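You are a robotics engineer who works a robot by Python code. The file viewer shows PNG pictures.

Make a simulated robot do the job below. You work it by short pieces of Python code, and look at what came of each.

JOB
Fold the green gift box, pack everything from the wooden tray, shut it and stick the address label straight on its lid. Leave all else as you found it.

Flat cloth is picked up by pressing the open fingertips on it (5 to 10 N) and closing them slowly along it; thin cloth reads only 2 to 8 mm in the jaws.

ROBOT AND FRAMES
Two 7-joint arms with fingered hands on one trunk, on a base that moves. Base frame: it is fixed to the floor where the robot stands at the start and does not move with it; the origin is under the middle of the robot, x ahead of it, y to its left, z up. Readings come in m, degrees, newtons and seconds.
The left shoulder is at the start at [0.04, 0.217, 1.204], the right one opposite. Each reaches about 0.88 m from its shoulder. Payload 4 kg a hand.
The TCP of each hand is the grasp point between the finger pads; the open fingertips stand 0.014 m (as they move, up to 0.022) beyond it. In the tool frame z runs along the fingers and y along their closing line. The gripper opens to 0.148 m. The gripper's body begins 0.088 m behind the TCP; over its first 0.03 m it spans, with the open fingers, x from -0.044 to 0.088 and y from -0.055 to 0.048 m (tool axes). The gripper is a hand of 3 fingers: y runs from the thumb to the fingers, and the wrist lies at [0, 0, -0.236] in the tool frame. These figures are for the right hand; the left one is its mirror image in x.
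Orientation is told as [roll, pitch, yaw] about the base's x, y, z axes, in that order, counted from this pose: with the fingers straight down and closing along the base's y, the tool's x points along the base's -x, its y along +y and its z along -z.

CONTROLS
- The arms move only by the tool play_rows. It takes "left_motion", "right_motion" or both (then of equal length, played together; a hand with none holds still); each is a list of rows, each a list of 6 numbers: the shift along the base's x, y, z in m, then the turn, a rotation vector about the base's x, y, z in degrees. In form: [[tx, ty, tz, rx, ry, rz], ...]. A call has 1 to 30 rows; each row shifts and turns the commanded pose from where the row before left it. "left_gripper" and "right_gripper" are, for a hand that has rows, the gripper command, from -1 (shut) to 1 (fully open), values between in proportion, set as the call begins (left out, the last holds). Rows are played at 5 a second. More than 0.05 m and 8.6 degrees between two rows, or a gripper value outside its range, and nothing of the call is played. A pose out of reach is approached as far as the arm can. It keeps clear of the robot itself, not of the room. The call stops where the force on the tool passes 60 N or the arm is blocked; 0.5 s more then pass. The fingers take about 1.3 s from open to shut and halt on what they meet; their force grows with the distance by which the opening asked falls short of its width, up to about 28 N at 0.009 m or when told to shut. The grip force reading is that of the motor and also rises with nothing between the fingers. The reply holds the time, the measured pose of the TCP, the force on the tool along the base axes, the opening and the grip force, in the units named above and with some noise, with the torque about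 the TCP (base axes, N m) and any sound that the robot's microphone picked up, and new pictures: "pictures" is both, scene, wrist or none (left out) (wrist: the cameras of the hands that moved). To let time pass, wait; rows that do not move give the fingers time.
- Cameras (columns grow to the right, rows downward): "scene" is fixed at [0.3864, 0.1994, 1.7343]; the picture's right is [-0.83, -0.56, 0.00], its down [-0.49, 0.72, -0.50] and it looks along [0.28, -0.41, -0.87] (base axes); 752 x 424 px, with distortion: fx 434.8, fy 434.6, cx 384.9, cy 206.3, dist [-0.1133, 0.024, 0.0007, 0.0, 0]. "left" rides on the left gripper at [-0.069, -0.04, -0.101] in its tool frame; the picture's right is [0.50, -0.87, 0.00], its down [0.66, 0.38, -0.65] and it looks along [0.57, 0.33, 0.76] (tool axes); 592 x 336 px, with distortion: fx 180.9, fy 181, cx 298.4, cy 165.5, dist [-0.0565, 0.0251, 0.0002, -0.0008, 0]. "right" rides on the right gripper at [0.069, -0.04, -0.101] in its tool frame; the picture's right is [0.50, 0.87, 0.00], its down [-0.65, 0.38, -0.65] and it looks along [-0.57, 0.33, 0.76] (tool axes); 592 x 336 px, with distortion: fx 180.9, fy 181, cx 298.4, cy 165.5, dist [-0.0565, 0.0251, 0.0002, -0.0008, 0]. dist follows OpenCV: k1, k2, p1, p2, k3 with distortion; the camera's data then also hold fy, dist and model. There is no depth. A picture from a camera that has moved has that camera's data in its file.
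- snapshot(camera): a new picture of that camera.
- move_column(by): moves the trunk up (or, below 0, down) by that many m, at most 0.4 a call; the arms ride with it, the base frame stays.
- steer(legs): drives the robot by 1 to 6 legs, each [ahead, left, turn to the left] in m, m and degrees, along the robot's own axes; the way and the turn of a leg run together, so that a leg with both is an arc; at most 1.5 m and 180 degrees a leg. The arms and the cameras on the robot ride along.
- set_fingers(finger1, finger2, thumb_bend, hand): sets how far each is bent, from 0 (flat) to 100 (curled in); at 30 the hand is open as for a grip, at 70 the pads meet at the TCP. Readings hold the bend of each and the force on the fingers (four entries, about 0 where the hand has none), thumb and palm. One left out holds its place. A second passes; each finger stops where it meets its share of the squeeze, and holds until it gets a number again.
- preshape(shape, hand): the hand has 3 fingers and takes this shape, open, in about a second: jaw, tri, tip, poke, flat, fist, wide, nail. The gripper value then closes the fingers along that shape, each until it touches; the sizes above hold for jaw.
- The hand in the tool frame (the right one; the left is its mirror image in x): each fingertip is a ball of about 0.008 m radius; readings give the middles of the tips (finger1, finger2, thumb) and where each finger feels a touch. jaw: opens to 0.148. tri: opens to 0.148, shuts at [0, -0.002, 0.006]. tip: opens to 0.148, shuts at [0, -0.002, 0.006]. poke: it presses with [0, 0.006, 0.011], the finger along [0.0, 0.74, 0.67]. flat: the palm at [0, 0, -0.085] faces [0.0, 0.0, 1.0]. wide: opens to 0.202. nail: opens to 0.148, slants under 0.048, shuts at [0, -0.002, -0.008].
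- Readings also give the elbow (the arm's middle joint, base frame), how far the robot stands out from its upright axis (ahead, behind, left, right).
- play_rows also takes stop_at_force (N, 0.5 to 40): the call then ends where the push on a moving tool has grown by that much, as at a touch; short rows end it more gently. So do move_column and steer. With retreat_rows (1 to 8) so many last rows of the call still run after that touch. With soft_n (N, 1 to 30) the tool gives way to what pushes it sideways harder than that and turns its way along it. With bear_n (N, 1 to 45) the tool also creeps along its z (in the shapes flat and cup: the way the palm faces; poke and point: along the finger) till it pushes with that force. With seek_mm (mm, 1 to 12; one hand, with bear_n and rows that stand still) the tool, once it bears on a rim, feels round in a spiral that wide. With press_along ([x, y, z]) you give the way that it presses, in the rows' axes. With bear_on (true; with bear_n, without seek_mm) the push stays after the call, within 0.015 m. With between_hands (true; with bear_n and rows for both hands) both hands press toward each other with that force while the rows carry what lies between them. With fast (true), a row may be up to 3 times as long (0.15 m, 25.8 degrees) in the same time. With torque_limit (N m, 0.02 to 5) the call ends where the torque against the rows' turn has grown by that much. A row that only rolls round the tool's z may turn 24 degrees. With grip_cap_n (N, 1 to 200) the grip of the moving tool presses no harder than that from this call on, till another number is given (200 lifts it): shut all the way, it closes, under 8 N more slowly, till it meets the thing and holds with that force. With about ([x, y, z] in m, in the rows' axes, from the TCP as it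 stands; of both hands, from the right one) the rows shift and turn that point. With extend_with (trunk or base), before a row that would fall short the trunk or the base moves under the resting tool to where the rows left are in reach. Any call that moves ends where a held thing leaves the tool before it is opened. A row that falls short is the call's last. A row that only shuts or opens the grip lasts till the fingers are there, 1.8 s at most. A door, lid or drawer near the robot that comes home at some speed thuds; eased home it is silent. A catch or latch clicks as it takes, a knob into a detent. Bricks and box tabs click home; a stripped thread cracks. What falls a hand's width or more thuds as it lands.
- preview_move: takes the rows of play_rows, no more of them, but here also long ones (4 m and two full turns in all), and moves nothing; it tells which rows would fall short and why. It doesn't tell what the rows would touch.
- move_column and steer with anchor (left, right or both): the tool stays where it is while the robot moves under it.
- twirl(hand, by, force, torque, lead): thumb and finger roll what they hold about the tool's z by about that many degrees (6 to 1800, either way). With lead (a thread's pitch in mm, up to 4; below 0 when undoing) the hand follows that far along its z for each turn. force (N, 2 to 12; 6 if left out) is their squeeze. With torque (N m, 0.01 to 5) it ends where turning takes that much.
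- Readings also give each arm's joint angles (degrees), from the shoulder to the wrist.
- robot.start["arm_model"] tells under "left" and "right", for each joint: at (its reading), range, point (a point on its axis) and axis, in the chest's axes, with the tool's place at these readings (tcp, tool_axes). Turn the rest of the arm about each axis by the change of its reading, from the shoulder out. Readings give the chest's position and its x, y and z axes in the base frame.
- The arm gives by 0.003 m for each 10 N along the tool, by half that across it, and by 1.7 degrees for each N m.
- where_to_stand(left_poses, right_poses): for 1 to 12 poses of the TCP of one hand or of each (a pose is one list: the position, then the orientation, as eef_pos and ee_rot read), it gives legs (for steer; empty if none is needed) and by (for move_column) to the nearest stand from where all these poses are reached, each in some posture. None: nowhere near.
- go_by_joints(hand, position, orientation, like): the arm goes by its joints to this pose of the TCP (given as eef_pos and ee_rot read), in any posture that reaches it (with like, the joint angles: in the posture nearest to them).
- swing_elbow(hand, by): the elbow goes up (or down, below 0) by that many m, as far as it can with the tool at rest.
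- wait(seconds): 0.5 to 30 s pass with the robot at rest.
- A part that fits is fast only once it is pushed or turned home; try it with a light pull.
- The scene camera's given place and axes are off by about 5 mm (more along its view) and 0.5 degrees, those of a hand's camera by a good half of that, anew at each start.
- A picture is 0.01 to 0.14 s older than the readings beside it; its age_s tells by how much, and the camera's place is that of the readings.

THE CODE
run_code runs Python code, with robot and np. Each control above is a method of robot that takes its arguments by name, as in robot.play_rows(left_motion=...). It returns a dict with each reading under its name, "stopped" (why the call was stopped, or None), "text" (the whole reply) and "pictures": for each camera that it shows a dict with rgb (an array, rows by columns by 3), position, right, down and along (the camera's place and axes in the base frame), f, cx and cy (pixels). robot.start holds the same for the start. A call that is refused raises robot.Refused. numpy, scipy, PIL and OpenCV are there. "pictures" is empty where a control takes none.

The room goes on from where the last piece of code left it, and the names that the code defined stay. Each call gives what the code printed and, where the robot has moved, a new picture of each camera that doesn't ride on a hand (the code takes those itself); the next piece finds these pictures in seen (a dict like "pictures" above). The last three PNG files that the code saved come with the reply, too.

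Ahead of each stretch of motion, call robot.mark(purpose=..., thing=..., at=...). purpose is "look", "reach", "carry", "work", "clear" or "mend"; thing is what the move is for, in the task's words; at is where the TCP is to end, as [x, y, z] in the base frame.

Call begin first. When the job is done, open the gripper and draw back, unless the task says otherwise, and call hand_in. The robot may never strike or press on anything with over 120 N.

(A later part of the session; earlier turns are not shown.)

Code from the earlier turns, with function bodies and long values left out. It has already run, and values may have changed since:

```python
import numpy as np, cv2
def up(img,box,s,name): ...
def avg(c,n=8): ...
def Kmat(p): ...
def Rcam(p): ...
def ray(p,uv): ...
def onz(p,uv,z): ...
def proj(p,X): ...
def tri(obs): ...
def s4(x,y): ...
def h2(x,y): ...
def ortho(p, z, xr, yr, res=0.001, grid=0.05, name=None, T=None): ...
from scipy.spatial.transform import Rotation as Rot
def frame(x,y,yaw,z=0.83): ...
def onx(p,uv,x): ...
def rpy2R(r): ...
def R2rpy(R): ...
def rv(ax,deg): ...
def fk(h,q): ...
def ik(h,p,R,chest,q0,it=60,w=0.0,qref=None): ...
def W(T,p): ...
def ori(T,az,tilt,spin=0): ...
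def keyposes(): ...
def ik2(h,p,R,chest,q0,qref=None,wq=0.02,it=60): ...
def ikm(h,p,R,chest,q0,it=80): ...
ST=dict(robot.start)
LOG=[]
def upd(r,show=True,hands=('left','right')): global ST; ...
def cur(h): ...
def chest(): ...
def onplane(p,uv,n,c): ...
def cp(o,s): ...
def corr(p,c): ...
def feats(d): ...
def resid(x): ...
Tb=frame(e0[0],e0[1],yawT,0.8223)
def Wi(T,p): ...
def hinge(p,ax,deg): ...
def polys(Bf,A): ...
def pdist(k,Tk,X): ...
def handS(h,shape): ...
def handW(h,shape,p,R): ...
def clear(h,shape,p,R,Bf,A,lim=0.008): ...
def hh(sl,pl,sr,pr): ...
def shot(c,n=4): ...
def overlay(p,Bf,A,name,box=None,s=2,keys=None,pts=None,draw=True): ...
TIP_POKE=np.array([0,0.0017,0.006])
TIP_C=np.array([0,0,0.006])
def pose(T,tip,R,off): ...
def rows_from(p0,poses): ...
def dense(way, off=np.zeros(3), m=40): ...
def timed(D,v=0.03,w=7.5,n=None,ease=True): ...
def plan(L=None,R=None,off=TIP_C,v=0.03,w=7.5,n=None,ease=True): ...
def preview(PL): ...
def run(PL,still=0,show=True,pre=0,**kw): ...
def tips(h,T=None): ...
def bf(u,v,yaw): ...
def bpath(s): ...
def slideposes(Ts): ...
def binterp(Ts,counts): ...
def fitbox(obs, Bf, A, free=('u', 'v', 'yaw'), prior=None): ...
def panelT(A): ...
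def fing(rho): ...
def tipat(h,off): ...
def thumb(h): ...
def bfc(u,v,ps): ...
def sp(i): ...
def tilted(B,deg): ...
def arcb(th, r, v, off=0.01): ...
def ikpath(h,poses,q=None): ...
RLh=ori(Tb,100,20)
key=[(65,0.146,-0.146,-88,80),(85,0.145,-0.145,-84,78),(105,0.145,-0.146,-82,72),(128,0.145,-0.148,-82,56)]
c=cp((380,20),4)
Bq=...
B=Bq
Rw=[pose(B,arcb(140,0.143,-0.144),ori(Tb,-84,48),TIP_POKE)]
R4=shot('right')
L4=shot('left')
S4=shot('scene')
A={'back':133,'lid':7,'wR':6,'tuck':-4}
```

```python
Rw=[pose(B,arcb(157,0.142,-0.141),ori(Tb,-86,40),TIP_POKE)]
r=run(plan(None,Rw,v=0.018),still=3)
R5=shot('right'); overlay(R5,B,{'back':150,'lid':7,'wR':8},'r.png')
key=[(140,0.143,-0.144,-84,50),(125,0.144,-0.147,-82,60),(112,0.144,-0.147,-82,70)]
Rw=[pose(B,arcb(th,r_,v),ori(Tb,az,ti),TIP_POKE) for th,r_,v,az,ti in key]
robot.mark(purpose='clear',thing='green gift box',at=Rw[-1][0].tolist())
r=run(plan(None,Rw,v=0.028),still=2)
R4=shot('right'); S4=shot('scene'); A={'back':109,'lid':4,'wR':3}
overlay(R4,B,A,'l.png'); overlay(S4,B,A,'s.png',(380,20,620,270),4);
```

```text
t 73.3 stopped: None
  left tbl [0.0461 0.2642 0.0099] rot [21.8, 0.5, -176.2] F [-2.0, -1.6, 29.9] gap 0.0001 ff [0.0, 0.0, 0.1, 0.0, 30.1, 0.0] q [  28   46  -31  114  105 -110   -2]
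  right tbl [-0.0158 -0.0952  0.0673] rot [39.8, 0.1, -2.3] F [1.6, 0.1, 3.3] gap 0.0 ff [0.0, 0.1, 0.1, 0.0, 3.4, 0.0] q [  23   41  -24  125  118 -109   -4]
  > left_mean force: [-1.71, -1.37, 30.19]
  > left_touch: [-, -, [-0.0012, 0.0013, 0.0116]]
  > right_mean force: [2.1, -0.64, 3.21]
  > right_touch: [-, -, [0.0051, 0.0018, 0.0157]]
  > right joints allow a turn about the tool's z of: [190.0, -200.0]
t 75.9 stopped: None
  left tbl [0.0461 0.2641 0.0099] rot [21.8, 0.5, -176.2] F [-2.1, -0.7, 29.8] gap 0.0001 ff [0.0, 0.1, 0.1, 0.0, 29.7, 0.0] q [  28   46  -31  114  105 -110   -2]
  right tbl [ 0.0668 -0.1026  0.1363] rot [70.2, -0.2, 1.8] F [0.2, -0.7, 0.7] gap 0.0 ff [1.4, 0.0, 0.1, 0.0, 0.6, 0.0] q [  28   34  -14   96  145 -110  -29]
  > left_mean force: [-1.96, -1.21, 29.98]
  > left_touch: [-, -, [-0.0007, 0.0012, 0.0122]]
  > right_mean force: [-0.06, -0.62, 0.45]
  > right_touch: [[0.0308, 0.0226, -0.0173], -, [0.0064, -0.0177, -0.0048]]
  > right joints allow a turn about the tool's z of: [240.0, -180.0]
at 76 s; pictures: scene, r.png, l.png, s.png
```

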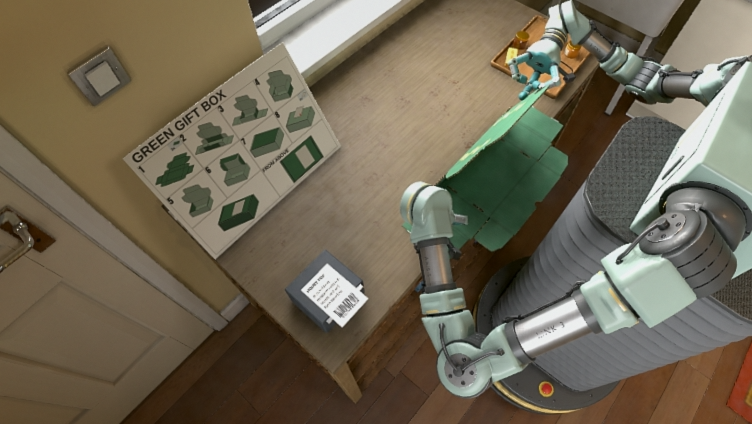

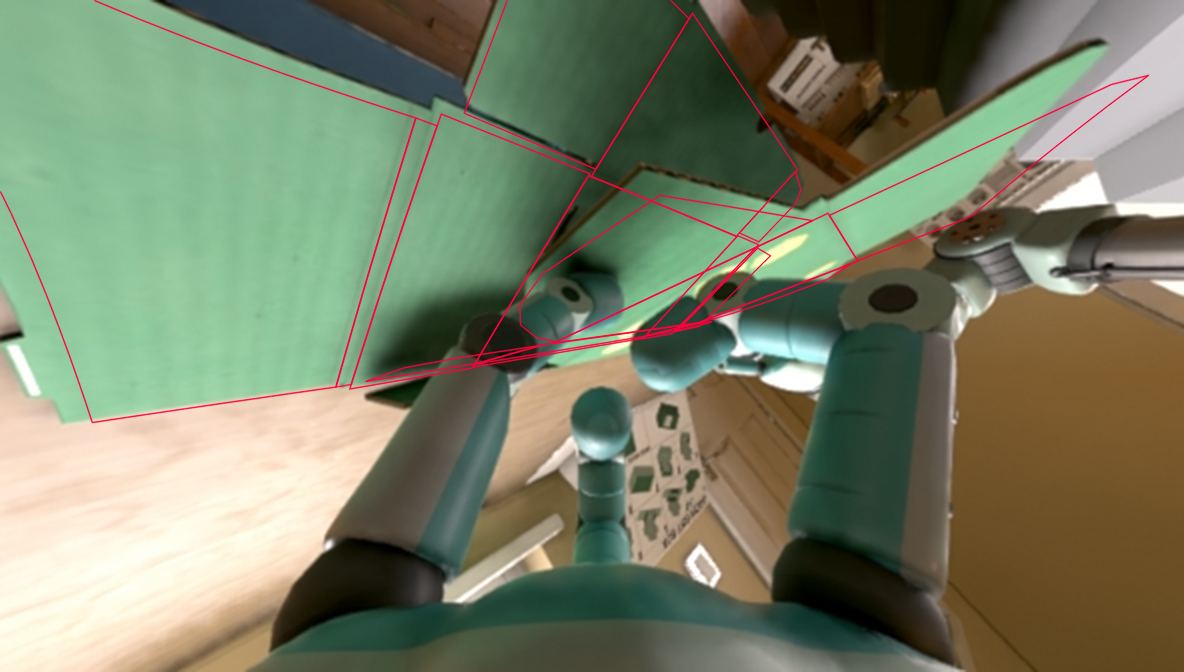

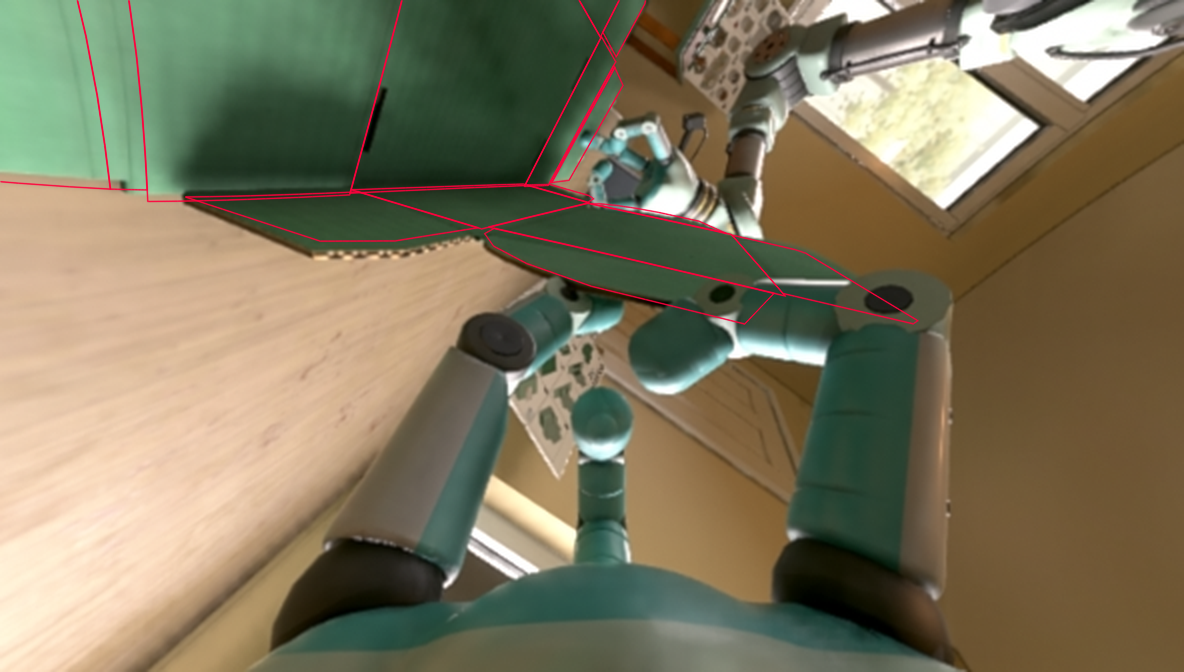

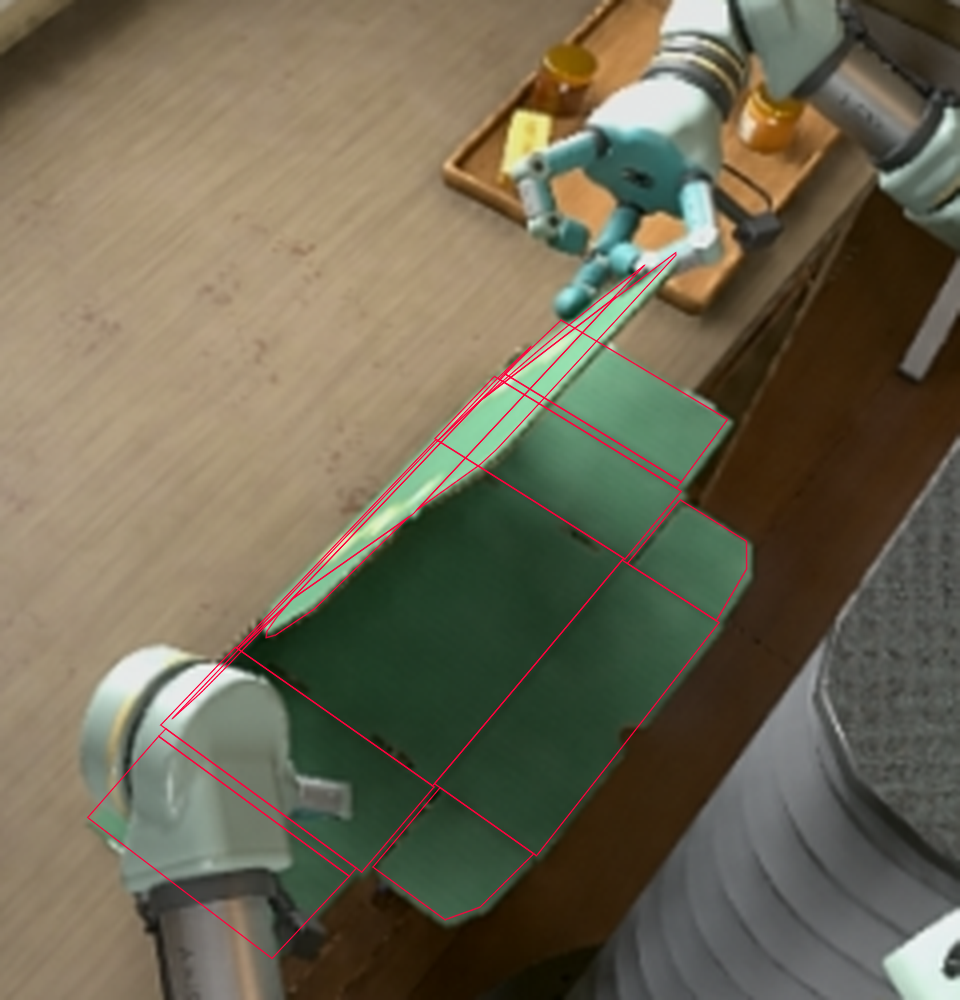

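```python
key=[(96,0.143,-0.148,-82,78),(80,0.140,-0.150,-84,78)]
Rw=[pose(B,arcb(th,r_,v),ori(Tb,az,ti),TIP_POKE) for th,r_,v,az,ti in key]
robot.mark(purpose='clear',thing='green gift box',at=Rw[-1][0].tolist())
r=run(plan(None,Rw,v=0.025),still=2)
R4=shot('right'); L4=shot('left'); S4=shot('scene'); A={'back':82,'lid':2,'wR':2}
overlay(R4,B,A,'r.png'); overlay(L4,B,A,'l.png'); overlay(S4,B,A,'s.png',(380,20,620,270),4);
```

```text
t 77.5 stopped: None
  left tbl [0.0461 0.2642 0.0099] rot [21.8, 0.5, -176.2] F [-2.6, -1.3, 29.7] gap 0.0001 ff [0.0, 0.0, 0.1, 0.0, 29.8, 0.0] q [  28   46  -31  114  105 -110   -2]
  right tbl [ 0.1451 -0.1075  0.1346] rot [78.1, 0.3, -0.4] F [-0.1, 0.0, 0.0] gap 0.0 ff [0.1, 0.1, 0.0, 0.0, 0.0, 0.0] q [  38   28  -16   72  149 -115  -38]
  > left_mean force: [-1.76, -1.26, 30.15]
  > left_touch: [-, -, [-0.0007, 0.0006, 0.012]]
  > right_mean force: [0.3, -0.21, 0.0]
  > right joints allow a turn about the tool's z of: [230.0, -170.0]
at 77 s; pictures: scene, r.png, l.png, s.png
```

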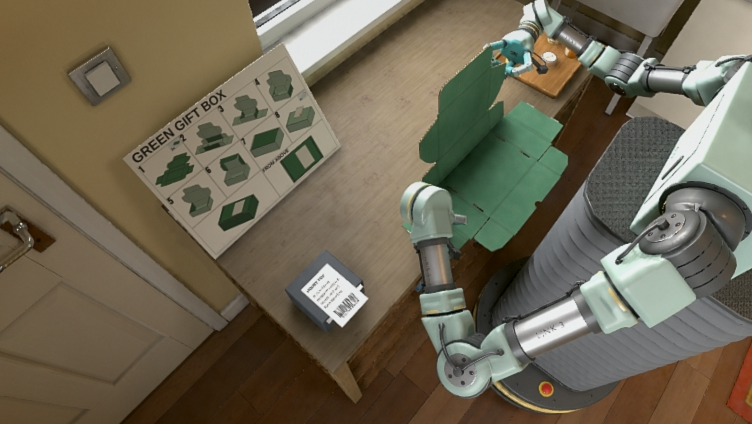

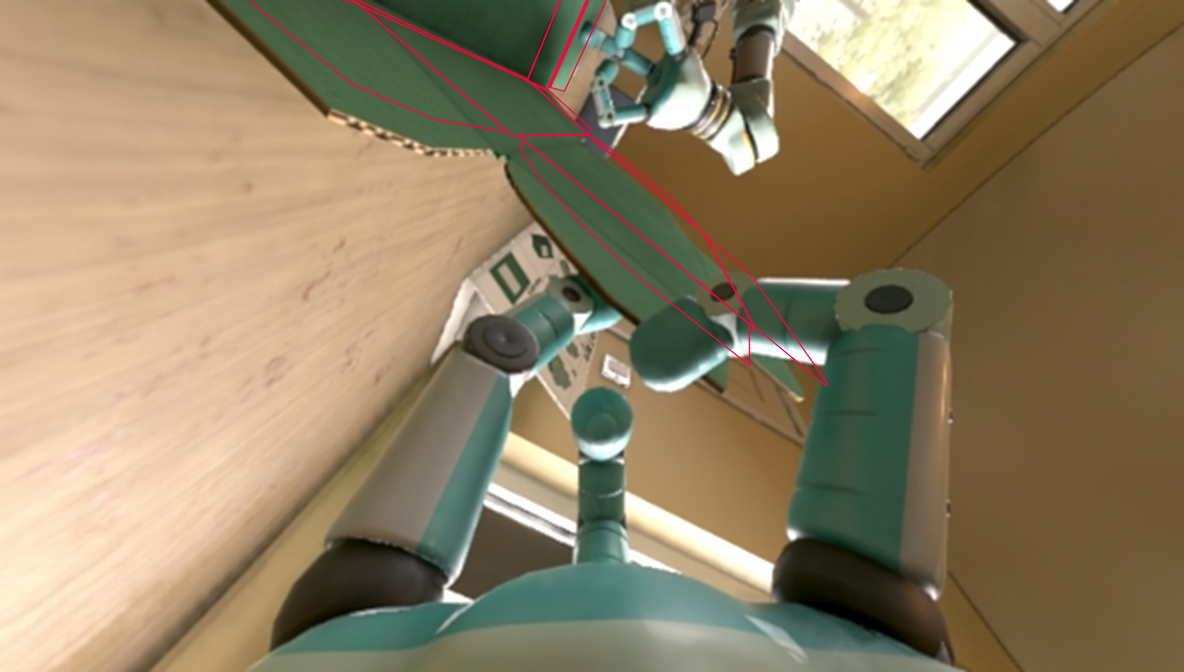

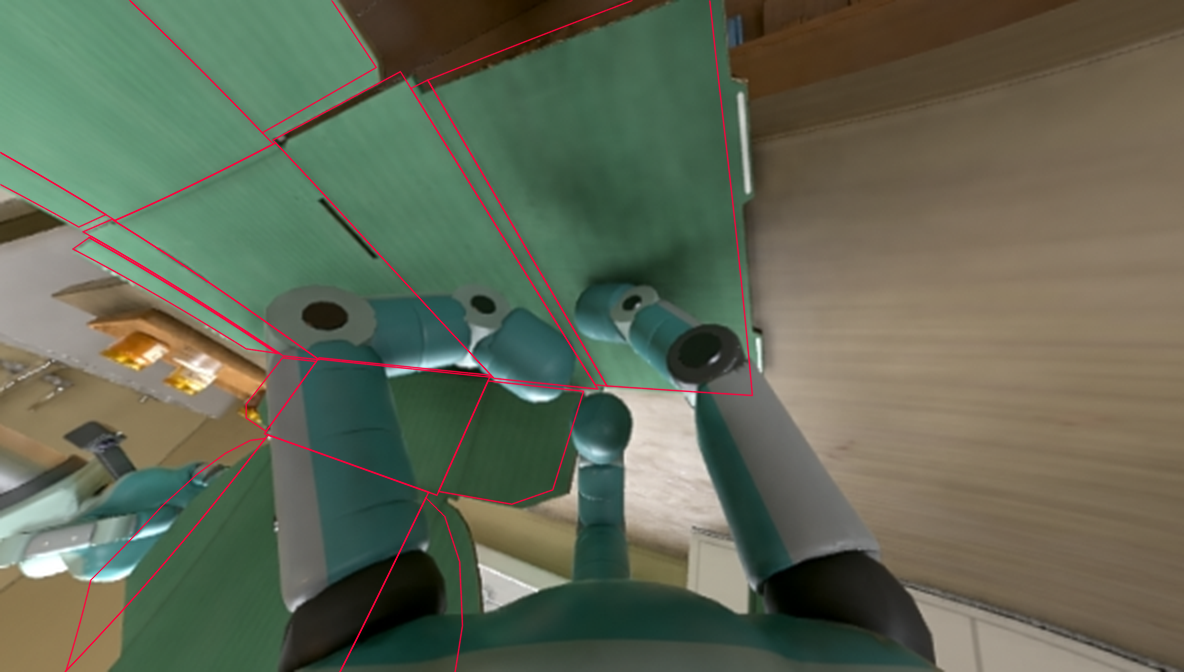

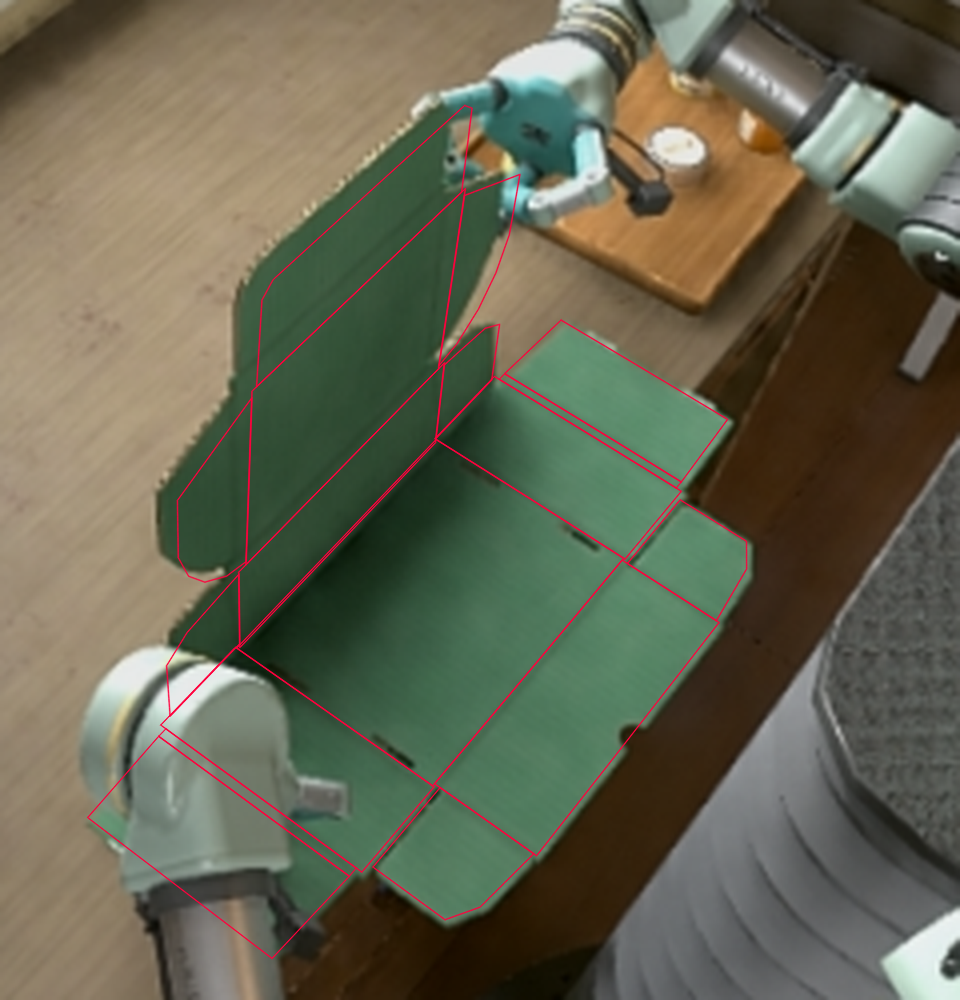

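```python
A={'back':75,'lid':6,'wR':2}
B=bf(0.0375,0.0495,-0.9)
def oriy(T,yaz,az=0,tilt=0): # vertical hand with tool y at azimuth yaz, then leaned by tilt toward azimuth az
    R=ori(T,yaz+180,0); a=np.radians(az); ax=T[:3,:3]@np.array([-np.sin(a),np.cos(a),0]); return rv(ax,tilt)@R
RLb=oriy(Tb,312,100,8); holdB=pose(B,[0.012,0.055,0.008],RLb,TIP_POKE)
for th in [0,90,110,125,140]: print(th,[x for x in clear('left','poke',*holdB,B,dict(A,front=th),0.012) if x[1] not in('base','table')])
def arcf(th,r,v,off=0.009):
    t=np.radians(th); return [-0.074-r*np.cos(t)-off*np.sin(t),v,-0.001+r*np.sin(t)-off*np.cos(t)]
keyF=[(0,0.060,-0.085,-138,72),(20,0.060,-0.085,-138,74),(45,0.060,-0.085,-136,72),(70,0.060,-0.085,-134,66),(95,0.060,-0.085,-132,56),(120,0.060,-0.085,-130,44),(140,0.060,-0.085,-128,34)]
Fw=[pose(B,arcf(th,r_,v),ori(Tb,az,ti),TIP_POKE) for th,r_,v,az,ti in keyF]
for k,x,q in zip(keyF,Fw,ikpath('right',Fw,np.array([0,45,-45,130,70,-60,0.]))): print(k,clear('right','poke',*x,B,dict(A,front=k[0]),0.008),q,hh('poke',holdB,'poke',x))
Rw=[pose(B,[0.11,-0.19,0.135],ori(Tb,-86,76),TIP_POKE),pose(B,[-0.03,-0.195,0.095],ori(Tb,-105,70),TIP_POKE),pose(B,[-0.16,-0.135,0.035],ori(Tb,-132,70),TIP_POKE),pose(B,[-0.168,-0.112,-0.012],ori(Tb,-138,72),TIP_POKE),pose(B,[-0.14,-0.090,-0.016],ori(Tb,-138,72),TIP_POKE)]
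Lw=[(cur('left')[0]+[0,0,0.015],RLh),pose(B,[0.012,0.13,0.04],oriy(Tb,297,100,14),TIP_POKE),pose(B,[0.012,0.06,0.028],RLb,TIP_POKE),pose(B,[0.012,0.055,0.014],RLb,TIP_POKE)]
PL=plan(Lw,Rw,v=0.035); print(len(PL['left'])); preview(PL)
for h in PL:
    for i,x in enumerate(PL[h]): 
        c=clear(h,'poke',*x,B,A,0.008)
        if c: print(h,i,c)
```

```text
0 [(7, 'back', 'f22'), (12, 'lid', 'f22')]
90 [(7, 'back', 'f22'), (12, 'lid', 'f22')]
110 [(7, 'back', 'f22'), (12, 'lid', 'f22')]
125 [(7, 'back', 'f22'), (9, 'front', 'th1'), (12, 'front', 'th2'), (12, 'lid', 'f22')]
140 [(-2, 'front', 'th2'), (4, 'front', 'th1'), (5, 'front', 'f12'), (7, 'back', 'f22'), (7, 'front', 'f13'), (12, 'lid', 'f22')]
(0, 0.06, -0.085, -138, 72) [(0, 'front', 'thtip'), (1, 'feR', 'f2tip'), (2, 'feR', 'f23'), (2, 'front', 'th3'), (4, 'front', 'f2tip'), (7, 'front', 'f23')] (array([-28,  38, -36, 132, -11, -20,  32]), np.float64(0.0), 0) (154, 'f12', 'thtip')
(20, 0.06, -0.085, -138, 74) [(-1, 'feR', 'f23'), (0, 'front', 'thtip'), (1, 'feR', 'f2tip'), (3, 'front', 'f2tip'), (4, 'front', 'th3'), (5, 'front', 'f23')] (array([-29,  39, -35, 135, -13, -20,  35]), np.float64(0.0), 0) (145, 'f12', 'thtip')
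(45, 0.06, -0.085, -136, 72) [(0, 'feR', 'f23'), (0, 'front', 'thtip'), (4, 'feR', 'f2tip'), (4, 'front', 'f23'), (5, 'front', 'th3'), (6, 'front', 'f2tip')] (array([-26,  40, -34, 141,   6, -29,  24]), np.float64(0.0), 0) (130, 'f12', 'thtip')
(70, 0.06, -0.085, -134, 66) [(0, 'front', 'thtip'), (4, 'front', 'th3'), (5, 'feR', 'f23'), (6, 'front', 'f23')] (array([ 20,  57, -83, 143, -19, -50,  80]), np.float64(0.011), 1) (112, 'f12', 'thtip')
(95, 0.06, -0.085, -132, 56) [(0, 'front', 'thtip'), (4, 'front', 'th3')] (array([  82,   41, -146,  143,  -14,  -71,  125]), np.float64(0.022), 2) (94, 'f12', 'thtip')
(120, 0.06, -0.085, -130, 44) [(0, 'front', 'thtip'), (3, 'front', 'th3')] (array([  96,   34, -146,  143,    9,  -62,  120]), np.float64(0.011), 1) (81, 'f12', 'thtip')
(140, 0.06, -0.085, -128, 34) [(0, 'front', 'thtip'), (3, 'front', 'th3')] (array([ 102,   30, -143,  140,   27,  -54,  109]), np.float64(0.0), 0) (70, 'f12', 'f13')
14
right hand would fall short: row 12, 13 (row 12: the arm would meet the robot's body; short by 0.029 m and 3.0 degrees; no clear posture reaches the last pose from here; it does with the base 0.0 m ahead and 0.1 to the left; with extend_with the robot looks for a place from which the rows are in reach)
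left fingertips at the last pose, as now bent (base frame): [[0.528, -0.41, 0.864], [0.554, -0.391, 0.86], [0.536, -0.399, 0.825]]
right fingertips at the last pose, as now bent (base frame): [[0.332, -0.533, 0.827], [0.351, -0.56, 0.827], [0.368, -0.526, 0.806]]
left 0 [(6, 'iL', 'thtip')]
left 13 [(6, 'base', 'thtip')]
right 0 [(0, 'wR', 'thtip'), (4, 'wR', 'th3')]
right 12 [(4, 'feR', 'f23'), (7, 'feR', 'f22'), (7, 'front', 'thtip')]
right 13 [(-2, 'feR', 'f23'), (2, 'feR', 'f2tip'), (6, 'feR', 'f22'), (6, 'front', 'thtip'), (7, 'front', 'f2tip')]
at 77 s; pictures: scene
```

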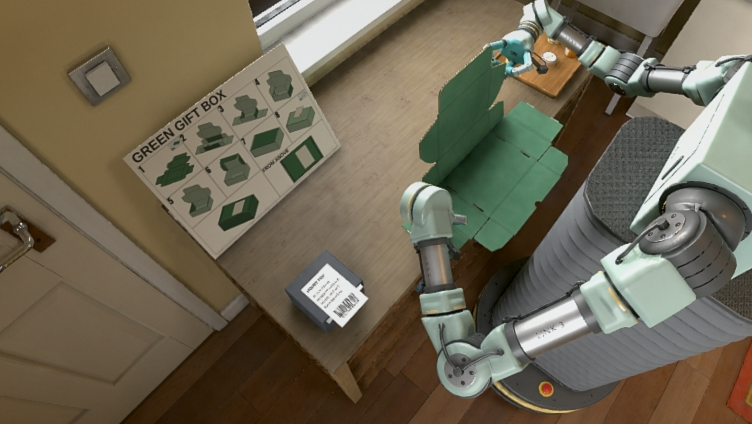

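```python
RLb=oriy(Tb,312,100,10); holdB=pose(B,[0.017,0.058,0.008],RLb,TIP_POKE)
keyF=[(0,0.064,15,-140,28),(20,0.063,15,-140,28),(45,0.062,15,-135,26),(70,0.061,18,-130,24),(95,0.060,22,-120,22),(120,0.060,30,-110,20),(140,0.060,38,-100,20)]
Fw=[pose(B,arcf(th,r_,-0.088),oriy(Tb,ya,az,ti),TIP_POKE) for th,r_,ya,az,ti in keyF]
RF=Fw[0][1]
Rw=[pose(B,[0.11,-0.19,0.135],ori(Tb,-86,76),TIP_POKE),pose(B,[-0.02,-0.19,0.10],oriy(Tb,65,-105,50),TIP_POKE),pose(B,[-0.15,-0.115,0.035],oriy(Tb,22,-135,32),TIP_POKE),pose(B,[-0.163,-0.092,-0.010],RF,TIP_POKE),pose(B,[-0.142,-0.088,-0.018],RF,TIP_POKE)]
for k,x,q in zip(keyF,Fw,ikpath('right',Rw+Fw)[len(Rw):]): print(k,clear('right','poke',*x,B,dict(A,front=k[0]),0.008),q,hh('poke',holdB,'poke',x))
Lw=[(cur('left')[0]+[0,0,0.015],RLh),pose(B,[0.014,0.13,0.04],oriy(Tb,297,100,14),TIP_POKE),pose(B,[0.017,0.062,0.028],RLb,TIP_POKE),pose(B,[0.017,0.058,0.016],RLb,TIP_POKE)]
PL=plan(Lw,Rw,v=0.035,w=8.3); print(len(PL['left'])); preview(PL)
for h in PL:
    for i,x in enumerate(PL[h]): 
        c=clear(h,'poke',*x,B,A,0.008)
        if c: print(h,i,c)
P2=plan(None,Rw+Fw,v=0.05,w=8.5); print(len(P2['right'])); preview(P2)
```

```text
(0, 0.064, 15, -140, 28) [(-5, 'front', 'th3'), (0, 'front', 'thtip'), (5, 'front', 'th2'), (7, 'feR', 'th3')] (array([  85,   14, -146,  143,   34,  -86,  165]), np.float64(0.032), 2) (117, 'cam', 'f12')
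(20, 0.063, 15, -140, 28) [(-1, 'front', 'th3'), (0, 'front', 'thtip'), (8, 'front', 'th2')] (array([  91,   13, -146,  143,   36,  -80,  164]), np.float64(0.044), 3) (109, 'cam', 'f12')
(45, 0.062, 15, -135, 26) [(0, 'front', 'thtip'), (2, 'front', 'th3')] (array([ 101,   14, -146,  143,   37,  -64,  158]), np.float64(0.041), 4) (97, 'cam', 'f12')
(70, 0.061, 18, -130, 24) [(0, 'front', 'thtip'), (4, 'front', 'th3')] (array([ 108,   16, -146,  143,   39,  -53,  149]), np.float64(0.026), 3) (87, 'cam', 'f12')
(95, 0.06, 22, -120, 22) [(0, 'front', 'thtip'), (5, 'front', 'th3')] (array([ 112,   19, -146,  143,   41,  -47,  139]), np.float64(0.001), 0) (82, 'cam', 'f12')
(120, 0.06, 30, -110, 20) [(0, 'front', 'thtip'), (5, 'front', 'th3')] (array([ 113,   21, -146,  135,   52,  -34,  114]), np.float64(0.0), 0) (72, 'f12', 'f12')
(140, 0.06, 38, -100, 20) [(0, 'front', 'thtip'), (5, 'front', 'th3')] (array([ 112,   22, -146,  128,   64,  -27,   88]), np.float64(0.0), 0) (62, 'f12', 'f12')
15
right hand would fall short: row 9, 10, 11, 12, 13 (row 9: joint 4 at its end (1 is at the shoulder); short by 0.013 m and 3.0 degrees; the last pose is in reach with the trunk moved by 0.05 m; with extend_with the robot looks for a place from which the rows are in reach)
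left fingertips at the last pose, as now bent (base frame): [[0.534, -0.406, 0.866], [0.559, -0.387, 0.862], [0.542, -0.397, 0.827]]
right fingertips at the last pose, as now bent (base frame): [[0.356, -0.518, 0.846], [0.362, -0.549, 0.839], [0.365, -0.524, 0.805]]
left 0 [(5, 'iL', 'thtip'), (7, 'iL', 'th3'), (7, 'table', 'thtip')]
left 11 [(8, 'lid', 'f22')]
left 12 [(7, 'lid', 'f22')]
left 13 [(6, 'back', 'f22'), (6, 'lid', 'f22')]
left 14 [(5, 'back', 'f22'), (5, 'lid', 'f22')]
right 0 [(0, 'wR', 'thtip'), (4, 'wR', 'th3')]
right 13 [(5, 'feR', 'f23'), (8, 'front', 'thtip')]
right 14 [(2, 'feR', 'f23'), (4, 'front', 'th3'), (6, 'feR', 'f22'), (6, 'front', 'f23'), (7, 'feR', 'f2tip'), (7, 'front', 'f2tip')]
18
right hand would fall short: row 8, 9, 10, 11, 12 (row 8: joint 4 at its end (1 is at the shoulder); short by 0.006 m and 1.0 degrees; another posture of the arm reaches the last pose; with extend_with the robot looks for a place from which the rows are in reach)
right fingertips at the last pose, as now bent (base frame): [[0.468, -0.533, 0.909], [0.486, -0.56, 0.902], [0.473, -0.539, 0.868]]
at 77 s; pictures: scene
```

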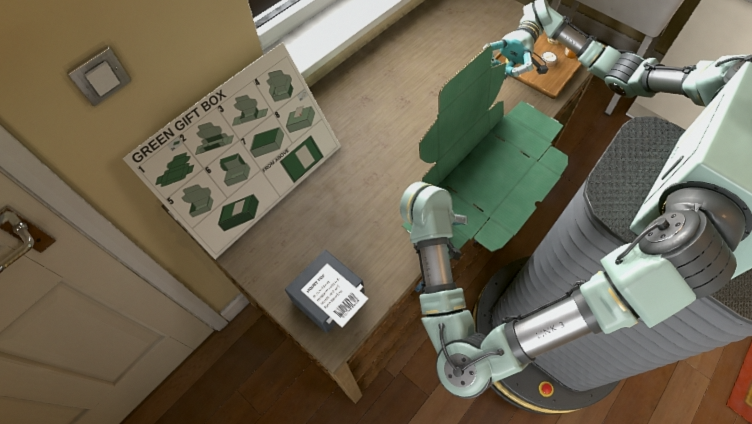

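```python
def ikpath(h,poses,q=None,dz=0,wq=0.01):
    q=np.array(ST[h+'_joint angles']) if q is None else q; out=[]; c=chest(); c=(c[0]+[0,0,dz],c[1])
    for p,R in poses:
        q,e,er,pts=ik2(h,p,R,c,q,wq=wq); out.append((q.round().astype(int).tolist(),float(round(e,3)),round(er),Wi(Tb,pts[5]).round(2).tolist()))
    return out
keyF=[(0,0.066,15,-145,32),(20,0.064,15,-145,30),(45,0.062,15,-140,24),(70,0.061,18,-130,20),(95,0.060,22,-120,20),(120,0.060,30,-110,20),(140,0.060,38,-100,20)]
Fw=[pose(B,arcf(th,r_,-0.085),oriy(Tb,ya,az,ti),TIP_POKE) for th,r_,ya,az,ti in keyF]
RF=Fw[0][1]
Rw=[pose(B,[0.11,-0.19,0.135],ori(Tb,-86,76),TIP_POKE),pose(B,[-0.02,-0.19,0.10],oriy(Tb,65,-105,48),TIP_POKE),pose(B,[-0.15,-0.115,0.03],oriy(Tb,22,-135,30),TIP_POKE),pose(B,[-0.165,-0.09,-0.010],RF,TIP_POKE),pose(B,[-0.147,-0.085,-0.015],RF,TIP_POKE)]
for dz in [0.08,0.11]:
    for q in ikpath('right',Rw+Fw,dz=dz): print(q)
    print(ikpath('left',[holdB],dz=dz))
print(ST['trunk travel left (down, up)'],Wi(Tb,chest()[0]))
```

```text
([37, 28, -16, 56, 149, -120, -51], 0.0, 0, [0.16, -0.38, 0.19])
([5, 44, -12, 119, 105, -86, -10], 0.0, 0, [-0.03, -0.31, 0.26])
([13, 45, -67, 143, 40, -93, 85], 0.012, 1, [-0.19, -0.15, 0.23])
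([7, 38, -74, 139, 24, -96, 94], 0.0, 0, [-0.24, -0.11, 0.19])
([9, 37, -72, 136, 26, -95, 93], 0.0, 0, [-0.22, -0.11, 0.19])
([10, 37, -71, 137, 28, -96, 93], 0.0, 0, [-0.21, -0.11, 0.19])
([12, 35, -70, 141, 37, -106, 96], 0.0, 0, [-0.2, -0.1, 0.22])
([19, 32, -65, 142, 59, -120, 103], 0.0, 0, [-0.16, -0.1, 0.26])
([25, 31, -60, 139, 76, -124, 103], 0.0, 0, [-0.12, -0.1, 0.28])
([28, 32, -57, 135, 81, -118, 93], 0.0, 0, [-0.08, -0.11, 0.29])
([31, 33, -55, 128, 85, -113, 78], 0.0, 0, [-0.05, -0.11, 0.28])
([33, 32, -54, 121, 88, -109, 64], 0.0, 0, [-0.01, -0.12, 0.27])
[([32, 19, -46, 103, 87, -127, 50], 0.0, 0, [0.05, 0.15, 0.25])]
([37, 27, -16, 49, 147, -121, -57], 0.0, 0, [0.16, -0.38, 0.19])
([3, 41, -12, 115, 103, -86, -15], 0.0, 0, [-0.03, -0.31, 0.26])
([-13, 31, -36, 140, 43, -96, 57], 0.0, 0, [-0.2, -0.15, 0.24])
([-18, 26, -43, 133, 22, -85, 60], 0.0, 0, [-0.24, -0.11, 0.19])
([-15, 24, -42, 131, 24, -85, 59], 0.0, 0, [-0.22, -0.11, 0.19])
([-14, 24, -42, 131, 26, -87, 60], 0.0, 0, [-0.21, -0.11, 0.19])
([-12, 23, -41, 135, 32, -98, 63], 0.0, 0, [-0.2, -0.1, 0.22])
([-5, 18, -38, 137, 51, -120, 73], 0.0, 0, [-0.16, -0.1, 0.26])
([2, 16, -34, 135, 71, -136, 80], 0.0, 0, [-0.12, -0.1, 0.28])
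([7, 16, -31, 131, 79, -137, 77], 0.0, 0, [-0.08, -0.11, 0.29])
([11, 16, -29, 124, 84, -135, 66], 0.0, 0, [-0.05, -0.11, 0.28])
([14, 15, -28, 117, 86, -133, 55], 0.0, 0, [-0.01, -0.12, 0.27])
[([29, 18, -46, 99, 81, -121, 43], 0.0, 0, [0.05, 0.15, 0.25])]
[-0.374, 0.131] [-0.37156338  0.03285456  0.37987653]
at 77 s; pictures: none, as the robot has not moved
```

```python
CMD={}
def start(h): return CMD.get(h) or cur(h)
def plan(L=None,R=None,off=TIP_C,v=0.03,w=7.5,n=None,ease=True):
    D={h:dense([start(h)]+list(x),off) for h,x in [('left',L),('right',R)] if x is not None}
    n=max([len(timed(d,v,w,n,ease)) for d in D.values()])
    return {h:timed(d,v,w,n,ease) for h,d in D.items()}
def preview(PL):
    rows={h+'_motion':rows_from(start(h),x)[:30] for h,x in PL.items()}
    print('\n'.join(l for l in robot.preview_move(**rows)['text'].split('\n') if 'fingertips at' not in l))
def run(PL,still=0,show=True,pre=0,**kw):
    rows={h+'_motion':[[0]*6]*pre+rows_from(start(h),x)+[[0]*6]*still for h,x in PL.items()}
    n=len(list(rows.values())[0]); k=int(np.ceil(n/30)); m=int(np.ceil(n/k))
    for i in range(0,n,m):
        r=upd(robot.play_rows(**{a:b[i:i+m] for a,b in rows.items()},**kw),show)
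        if r['stopped']: break
    for h in PL:
        CMD.pop(h,None); F=np.array(ST[h+'_wrist_force'])
        err=cur(h)[0]-PL[h][-1][0]
        if show: print('   err',h,(Tb[:3,:3].T@err*1000).round(1),np.degrees(Rot.from_matrix(cur(h)[1]@PL[h][-1][1].T).as_rotvec()).round(1))
        if np.linalg.norm(F)>4:
            CMD[h]=(cur(h)[0]-0.00028*F,PL[h][-1][1]) if ('bear_n' in kw or r['stopped']) else PL[h][-1]
    return r
def upd(r,show=True,hands=('left','right')):
    ST.update({k:v for k,v in r.items() if k!='pictures'}); LOG.append({k:v for k,v in r.items() if k!='pictures'})
    if show:
        print('t',r.get('time_s'),'stopped:',r.get('stopped'))
        for h in hands:
            if h+'_eef_pos' in r:
                print(' ',h,'tbl',Wi(Tb,r[h+'_eef_pos']).round(4),'F',r[h+'_wrist_force'],'gap',r[h+'_finger_gap'],'ff',r[h+'_finger forces'],'q',np.round(r[h+'_joint angles']).astype(int))
        known=('time_s','left_','right_','trunk','robot x','stands','chest','left joints allow','right joints allow')
        for l in r['text'].split('\n'):
            if (l.strip() and not l.startswith(known)) or 'mean' in l or 'touch' in l: print('  >',l)
    return r
CMD['left']=(cur('left')[0]+[0,0,-0.007],RLh)
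Lw=[(cur('left')[0]+[0,0,0.015],RLh),pose(B,[0.014,0.13,0.04],oriy(Tb,297,100,14),TIP_POKE),pose(B,[0.015,0.06,0.03],RLb,TIP_POKE)]
robot.mark(purpose='reach',thing='green gift box',at=Rw[-1][0].tolist())
r=run(plan(Lw,Rw[:2],v=0.035,w=8))
r=upd(robot.move_column(by=0.10,anchor='both'))
Lw=[pose(B,[0.017,0.058,0.012],RLb,TIP_POKE)]
PL=plan(Lw,Rw[2:],v=0.03,w=8); preview(PL)
for i,x in enumerate(PL['right']): 
    c=clear('right','poke',*x,B,A,0.008)
    if c: print(i,c)
L4=shot('left'); R4=shot('right'); overlay(L4,B,A,'l.png'); overlay(R4,B,A,'r.png');
```

```text
t 80.4 stopped: None
  left tbl [0.0523 0.1133 0.0291] F [-0.3, -0.1, -0.1] gap 0.0001 ff [0.0, 0.0, 0.0, 0.0, 0.1, 0.0] q [  52   28  -62  115  105 -122   68]
  right tbl [ 0.0156 -0.1438  0.102 ] F [0.5, 0.9, -0.2] gap 0.0 ff [0.0, 0.1, 0.1, 0.0, 0.1, 0.1] q [ 13  48 -10 128 113 -93   6]
   err left [ 0.2  1.8 -6.6] [-0.4 -0.4  0.1]
   err right [ 2.8  1.7 -0.8] [-0.5  0.3  0.2]
t 82.4 stopped: None
  left tbl [0.052  0.1128 0.0291] F [-0.3, 0.6, 0.6] gap 0.0001 ff [0.0, 0.1, 0.0, 0.1, 0.0, 0.0] q [  37   25  -57  105   86 -115   51]
  right tbl [ 0.0153 -0.1451  0.1021] F [-0.6, -0.8, -0.7] gap 0.0 ff [0.0, 0.0, 0.0, 0.1, 0.0, 0.0] q [  3  39  -8 117 105 -92 -11]
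right hand would fall short: row 8, 9 (row 8: the arm would meet the robot's body; short by 0.027 m and 4.0 degrees; no clear posture reaches the last pose from here; it does with the base 0.0 m ahead and 0.1 to the left; it does with the tool turned by [-3.0, 14.0, 3.0] degrees about the base axes; with extend_with the robot looks for a place from which the rows are in reach)
7 [(7, 'front', 'thtip')]
8 [(8, 'feR', 'f23')]
9 [(4, 'front', 'th3'), (5, 'front', 'thtip'), (6, 'feR', 'f23')]
at 82 s; pictures: scene, l.png, r.png
```

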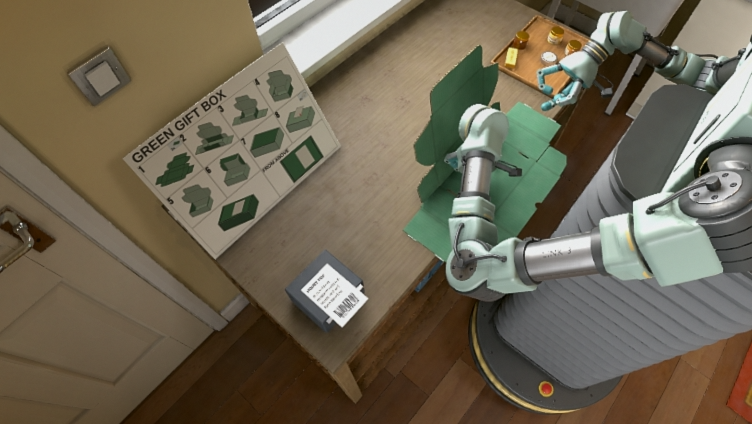

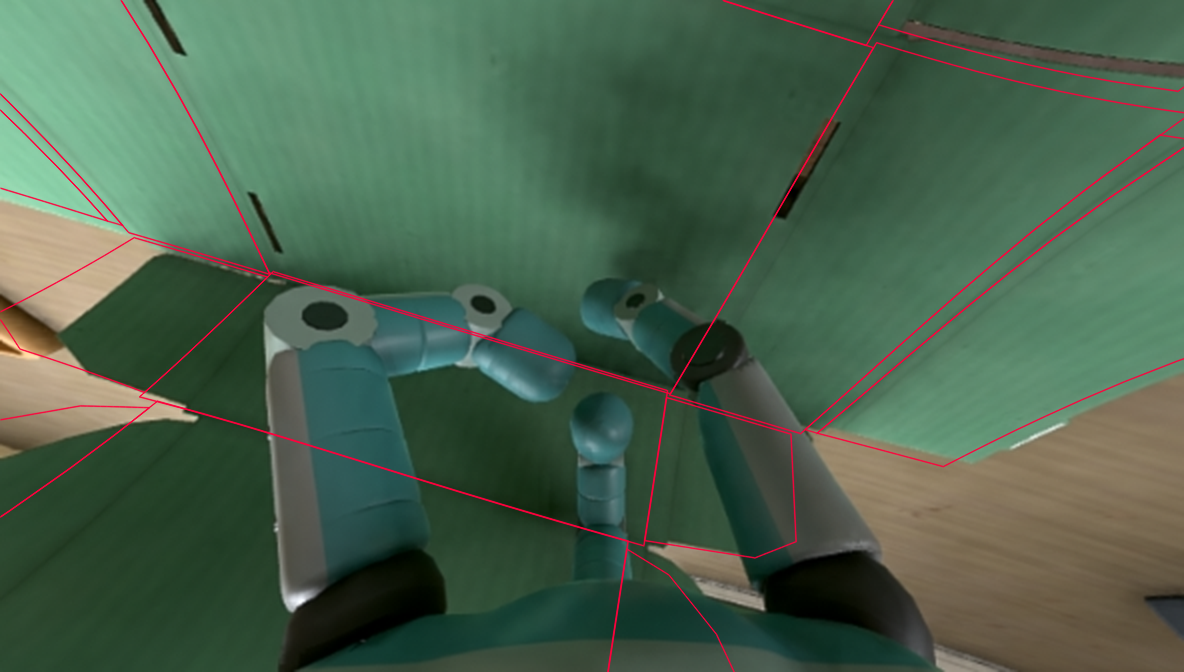

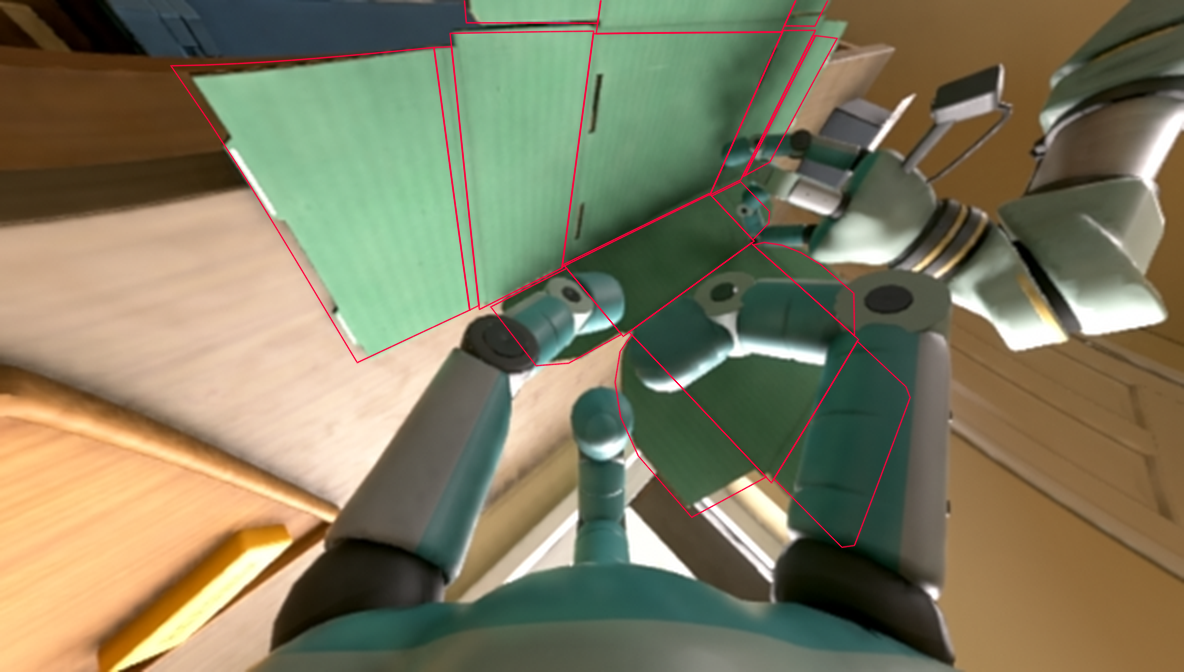

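```python
B,A=fitbox([(L4,h2(265,222),'base',(.039,-.1055)),(L4,h2(808,171),'base',(-.039,.1055)),(L4,h2(902,31),'base',(-.076,.108)),(L4,h2(190,415),'back',(.147,-.104)),(L4,h2(652,550),'back',(.147,.104)),(L4,h2(62,335),'beR',(.129,-.178)),
 (R4,h2(596,103),'base',(-.039,-.1055)),(R4,h2(580,222),'base',(.039,-.1055)),(R4,h2(451,32),'base',(-.075,-.185)),(R4,h2(193,75),'iR',(-.068,-.262)),(R4,h2(691,508),'wR',(.262,-.165))],B,A,('u','v','yaw','back','lid','iR'))
keyF=[(0,0.065,15,-130,22),(20,0.064,15,-130,22),(45,0.062,15,-128,21),(70,0.061,18,-124,20),(95,0.060,22,-118,20),(120,0.060,30,-110,20),(138,0.060,38,-100,20)]
Fw=[pose(B,arcf(th,r_,-0.088),oriy(Tb,ya,az,ti),TIP_POKE) for th,r_,ya,az,ti in keyF]
RF=Fw[0][1]
Rw=[pose(B,[-0.145,-0.115,0.032],oriy(Tb,22,-125,25),TIP_POKE),pose(B,[-0.162,-0.092,-0.008],RF,TIP_POKE),pose(B,[-0.156,-0.089,-0.019],RF,TIP_POKE),pose(B,[-0.142,-0.088,-0.021],RF,TIP_POKE)]
holdB=pose(B,[0.017,0.056,0.011],RLb,TIP_POKE)
PL=plan([holdB],Rw,v=0.028,w=8); preview(PL)
for i,x in enumerate(PL['right']): 
    c=clear('right','poke',*x,B,A,0.008)
    if c: print(i,c)
preview(plan(None,Rw+Fw,v=0.045,w=8.5))
```

```text
{'u': (0.0359, 0.0004), 'v': (0.0563, 0.0004), 'yaw': (0.2, 0.1), 'back': (67.3, 1.0), 'lid': (14.5, 2.2), 'iR': (-3.6, 2.8)} res [ 1.4 -0.   1.2 -1.   2.2  1.6  1.1  0.9  2.7 -0.5  1.3 -2.  -1.5 -2.5
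 -0.3 -1.2 -4.6 -0.1 -2.   1.7  0.7  1. ]
right hand would fall short: row 8, 9 (row 8: the arm would meet the robot's body; short by 0.005 m and 1.0 degrees; another posture of the arm reaches the last pose; with extend_with the robot looks for a place from which the rows are in reach)
7 [(5, 'front', 'thtip')]
8 [(-1, 'feR', 'f23'), (3, 'feR', 'f22'), (5, 'front', 'f23'), (7, 'front', 'f2tip'), (8, 'feR', 'f2tip')]
9 [(-3, 'feR', 'f23'), (2, 'feR', 'f22'), (3, 'front', 'f23'), (4, 'feR', 'f2tip'), (4, 'front', 'f2tip'), (5, 'front', 'th3'), (8, 'front', 'th2')]
right hand would fall short: row 7 (row 7: the arm would meet the robot's body; short by 0.008 m and 1.0 degrees; another posture of the arm reaches the last pose; with extend_with the robot looks for a place from which the rows are in reach)
at 82 s; pictures: scene
```

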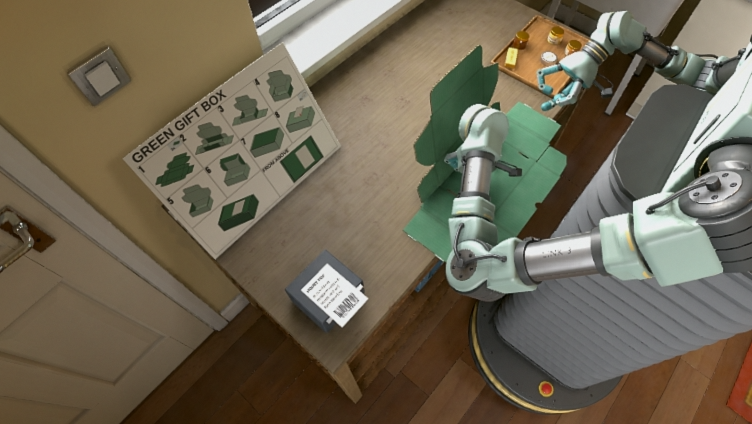

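```python
for ya,az,ti,v in [(10,-150,15,-0.088),(20,-135,14,-0.092),(5,-180,12,-0.092),(25,-120,18,-0.092),(25,-150,20,-0.095)]:
    RF=oriy(Tb,ya,az,ti)
    Rw=[pose(B,[-0.145,-0.112,0.032],oriy(Tb,ya+8,az+5,ti+4),TIP_POKE),pose(B,[-0.161,v-0.002,-0.004],RF,TIP_POKE),pose(B,[-0.156,v,-0.014],RF,TIP_POKE),pose(B,[-0.144,v,-0.017],RF,TIP_POKE)]
    PL=plan(None,Rw,v=0.028,w=8); print(ya,az,ti,v); preview(PL); print(clear('right','poke',*Rw[-1],B,A,0.008))
```

```text
10 -150 15 -0.088
right hand would fall short: row 10 (row 10: the arm would meet the robot's body; short by 0.018 m and 2.0 degrees; another posture of the arm reaches the last pose; with extend_with the robot looks for a place from which the rows are in reach)
[(2, 'front', 'th3'), (6, 'feR', 'f23'), (7, 'front', 'thtip')]
20 -135 14 -0.092
every row is in reach
[(2, 'front', 'th3'), (5, 'feR', 'f23'), (7, 'front', 'thtip'), (8, 'feR', 'th3'), (8, 'front', 'th2')]
5 -180 12 -0.092
right hand would fall short: row 6 (row 6: joint 4 at its end (1 is at the shoulder); short by 0.01 m and 4.0 degrees; another posture of the arm reaches the last pose; with extend_with the robot looks for a place from which the rows are in reach)
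[(2, 'front', 'th3'), (7, 'front', 'thtip'), (8, 'front', 'f13')]
25 -120 18 -0.092
every row is in reach
[(2, 'front', 'th3'), (3, 'feR', 'f23'), (7, 'feR', 'f22'), (7, 'feR', 'th3'), (7, 'front', 'th2'), (7, 'front', 'thtip')]
25 -150 20 -0.095
right hand would fall short: row 8 (row 8: the arm would meet the robot's body; short by 0.016 m and 3.0 degrees; another posture of the arm reaches the last pose; with extend_with the robot looks for a place from which the rows are in reach)
[(3, 'front', 'th3'), (7, 'feR', 'th3'), (7, 'front', 'thtip')]
at 82 s; pictures: scene
```

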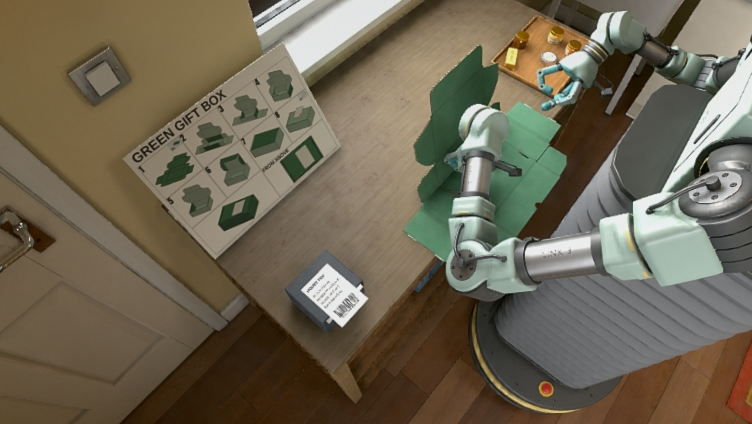

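```python
v=-0.090; RF=oriy(Tb,20,-135,14)
Rw=[pose(B,[-0.145,-0.112,0.032],oriy(Tb,28,-130,18),TIP_POKE),pose(B,[-0.161,v-0.002,-0.004],RF,TIP_POKE),pose(B,[-0.156,v,-0.014],RF,TIP_POKE),pose(B,[-0.144,v,-0.017],RF,TIP_POKE)]
holdB=pose(B,[0.02,0.056,0.011],RLb,TIP_POKE)
robot.mark(purpose='reach',thing='green gift box',at=Rw[-1][0].tolist())
r=run(plan([holdB],Rw,v=0.028,w=8))
def press(h,N,n=4,d=(0,0,-1)):
    R_=start(h)[1]
    r=upd(robot.play_rows(**{h+'_motion':[[0]*6]*n},bear_n=N,press_along=list(d)),hands=(h,))
    CMD[h]=(cur(h)[0]-0.0004*np.array(ST[h+'_wrist_force']),R_); return r
press('left',16)
print(tips('left',B),tips('right',B))
L4=shot('left'); R4=shot('right'); overlay(L4,B,A,'l.png'); overlay(R4,B,A,'r.png');
```

```text
t 85.6 stopped: None
  left tbl [0.0548 0.1157 0.0169] F [0.6, 0.7, 0.8] gap 0.0001 ff [0.1, 0.0, 0.0, 0.1, 0.1, 0.0] q [  36   24  -57  102   84 -113   48]
  right tbl [-0.1099 -0.0367 -0.0115] F [0.0, 0.0, 0.2] gap 0.0 ff [0.1, 0.0, 0.1, 0.1, 0.0, 0.0] q [  -4   17  -41  130   55 -127   72]
   err left [0.4 1.1 0.2] [-0.  0.  0.]
   err right [ 0.5 -0.9  0. ] [-0.3 -0.3  0.2]
t 87.1 stopped: None
  left tbl [0.0552 0.1155 0.0095] F [-1.7, 1.5, 12.1] gap 0.0001 ff [0.0, 0.0, 0.0, 0.0, 12.7, 0.0] q [  36   24  -57  101   83 -111   46]
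  > left_mean force: [-2.54, 2.7, 9.62]
  > left_touch: [-, -, [0.0047, 0.0068, 0.0106]]
  > right_mean force: [-0.11, 0.16, 0.02]
[[0.0132 0.0474 0.0448]
 [0.0361 0.0687 0.041 ]
 [0.0227 0.0552 0.007 ]] [[-0.1501 -0.0797  0.0239]
 [-0.1379 -0.1105  0.0198]
 [-0.1456 -0.0923 -0.0169]]
at 87 s; pictures: scene, l.png, r.png
```

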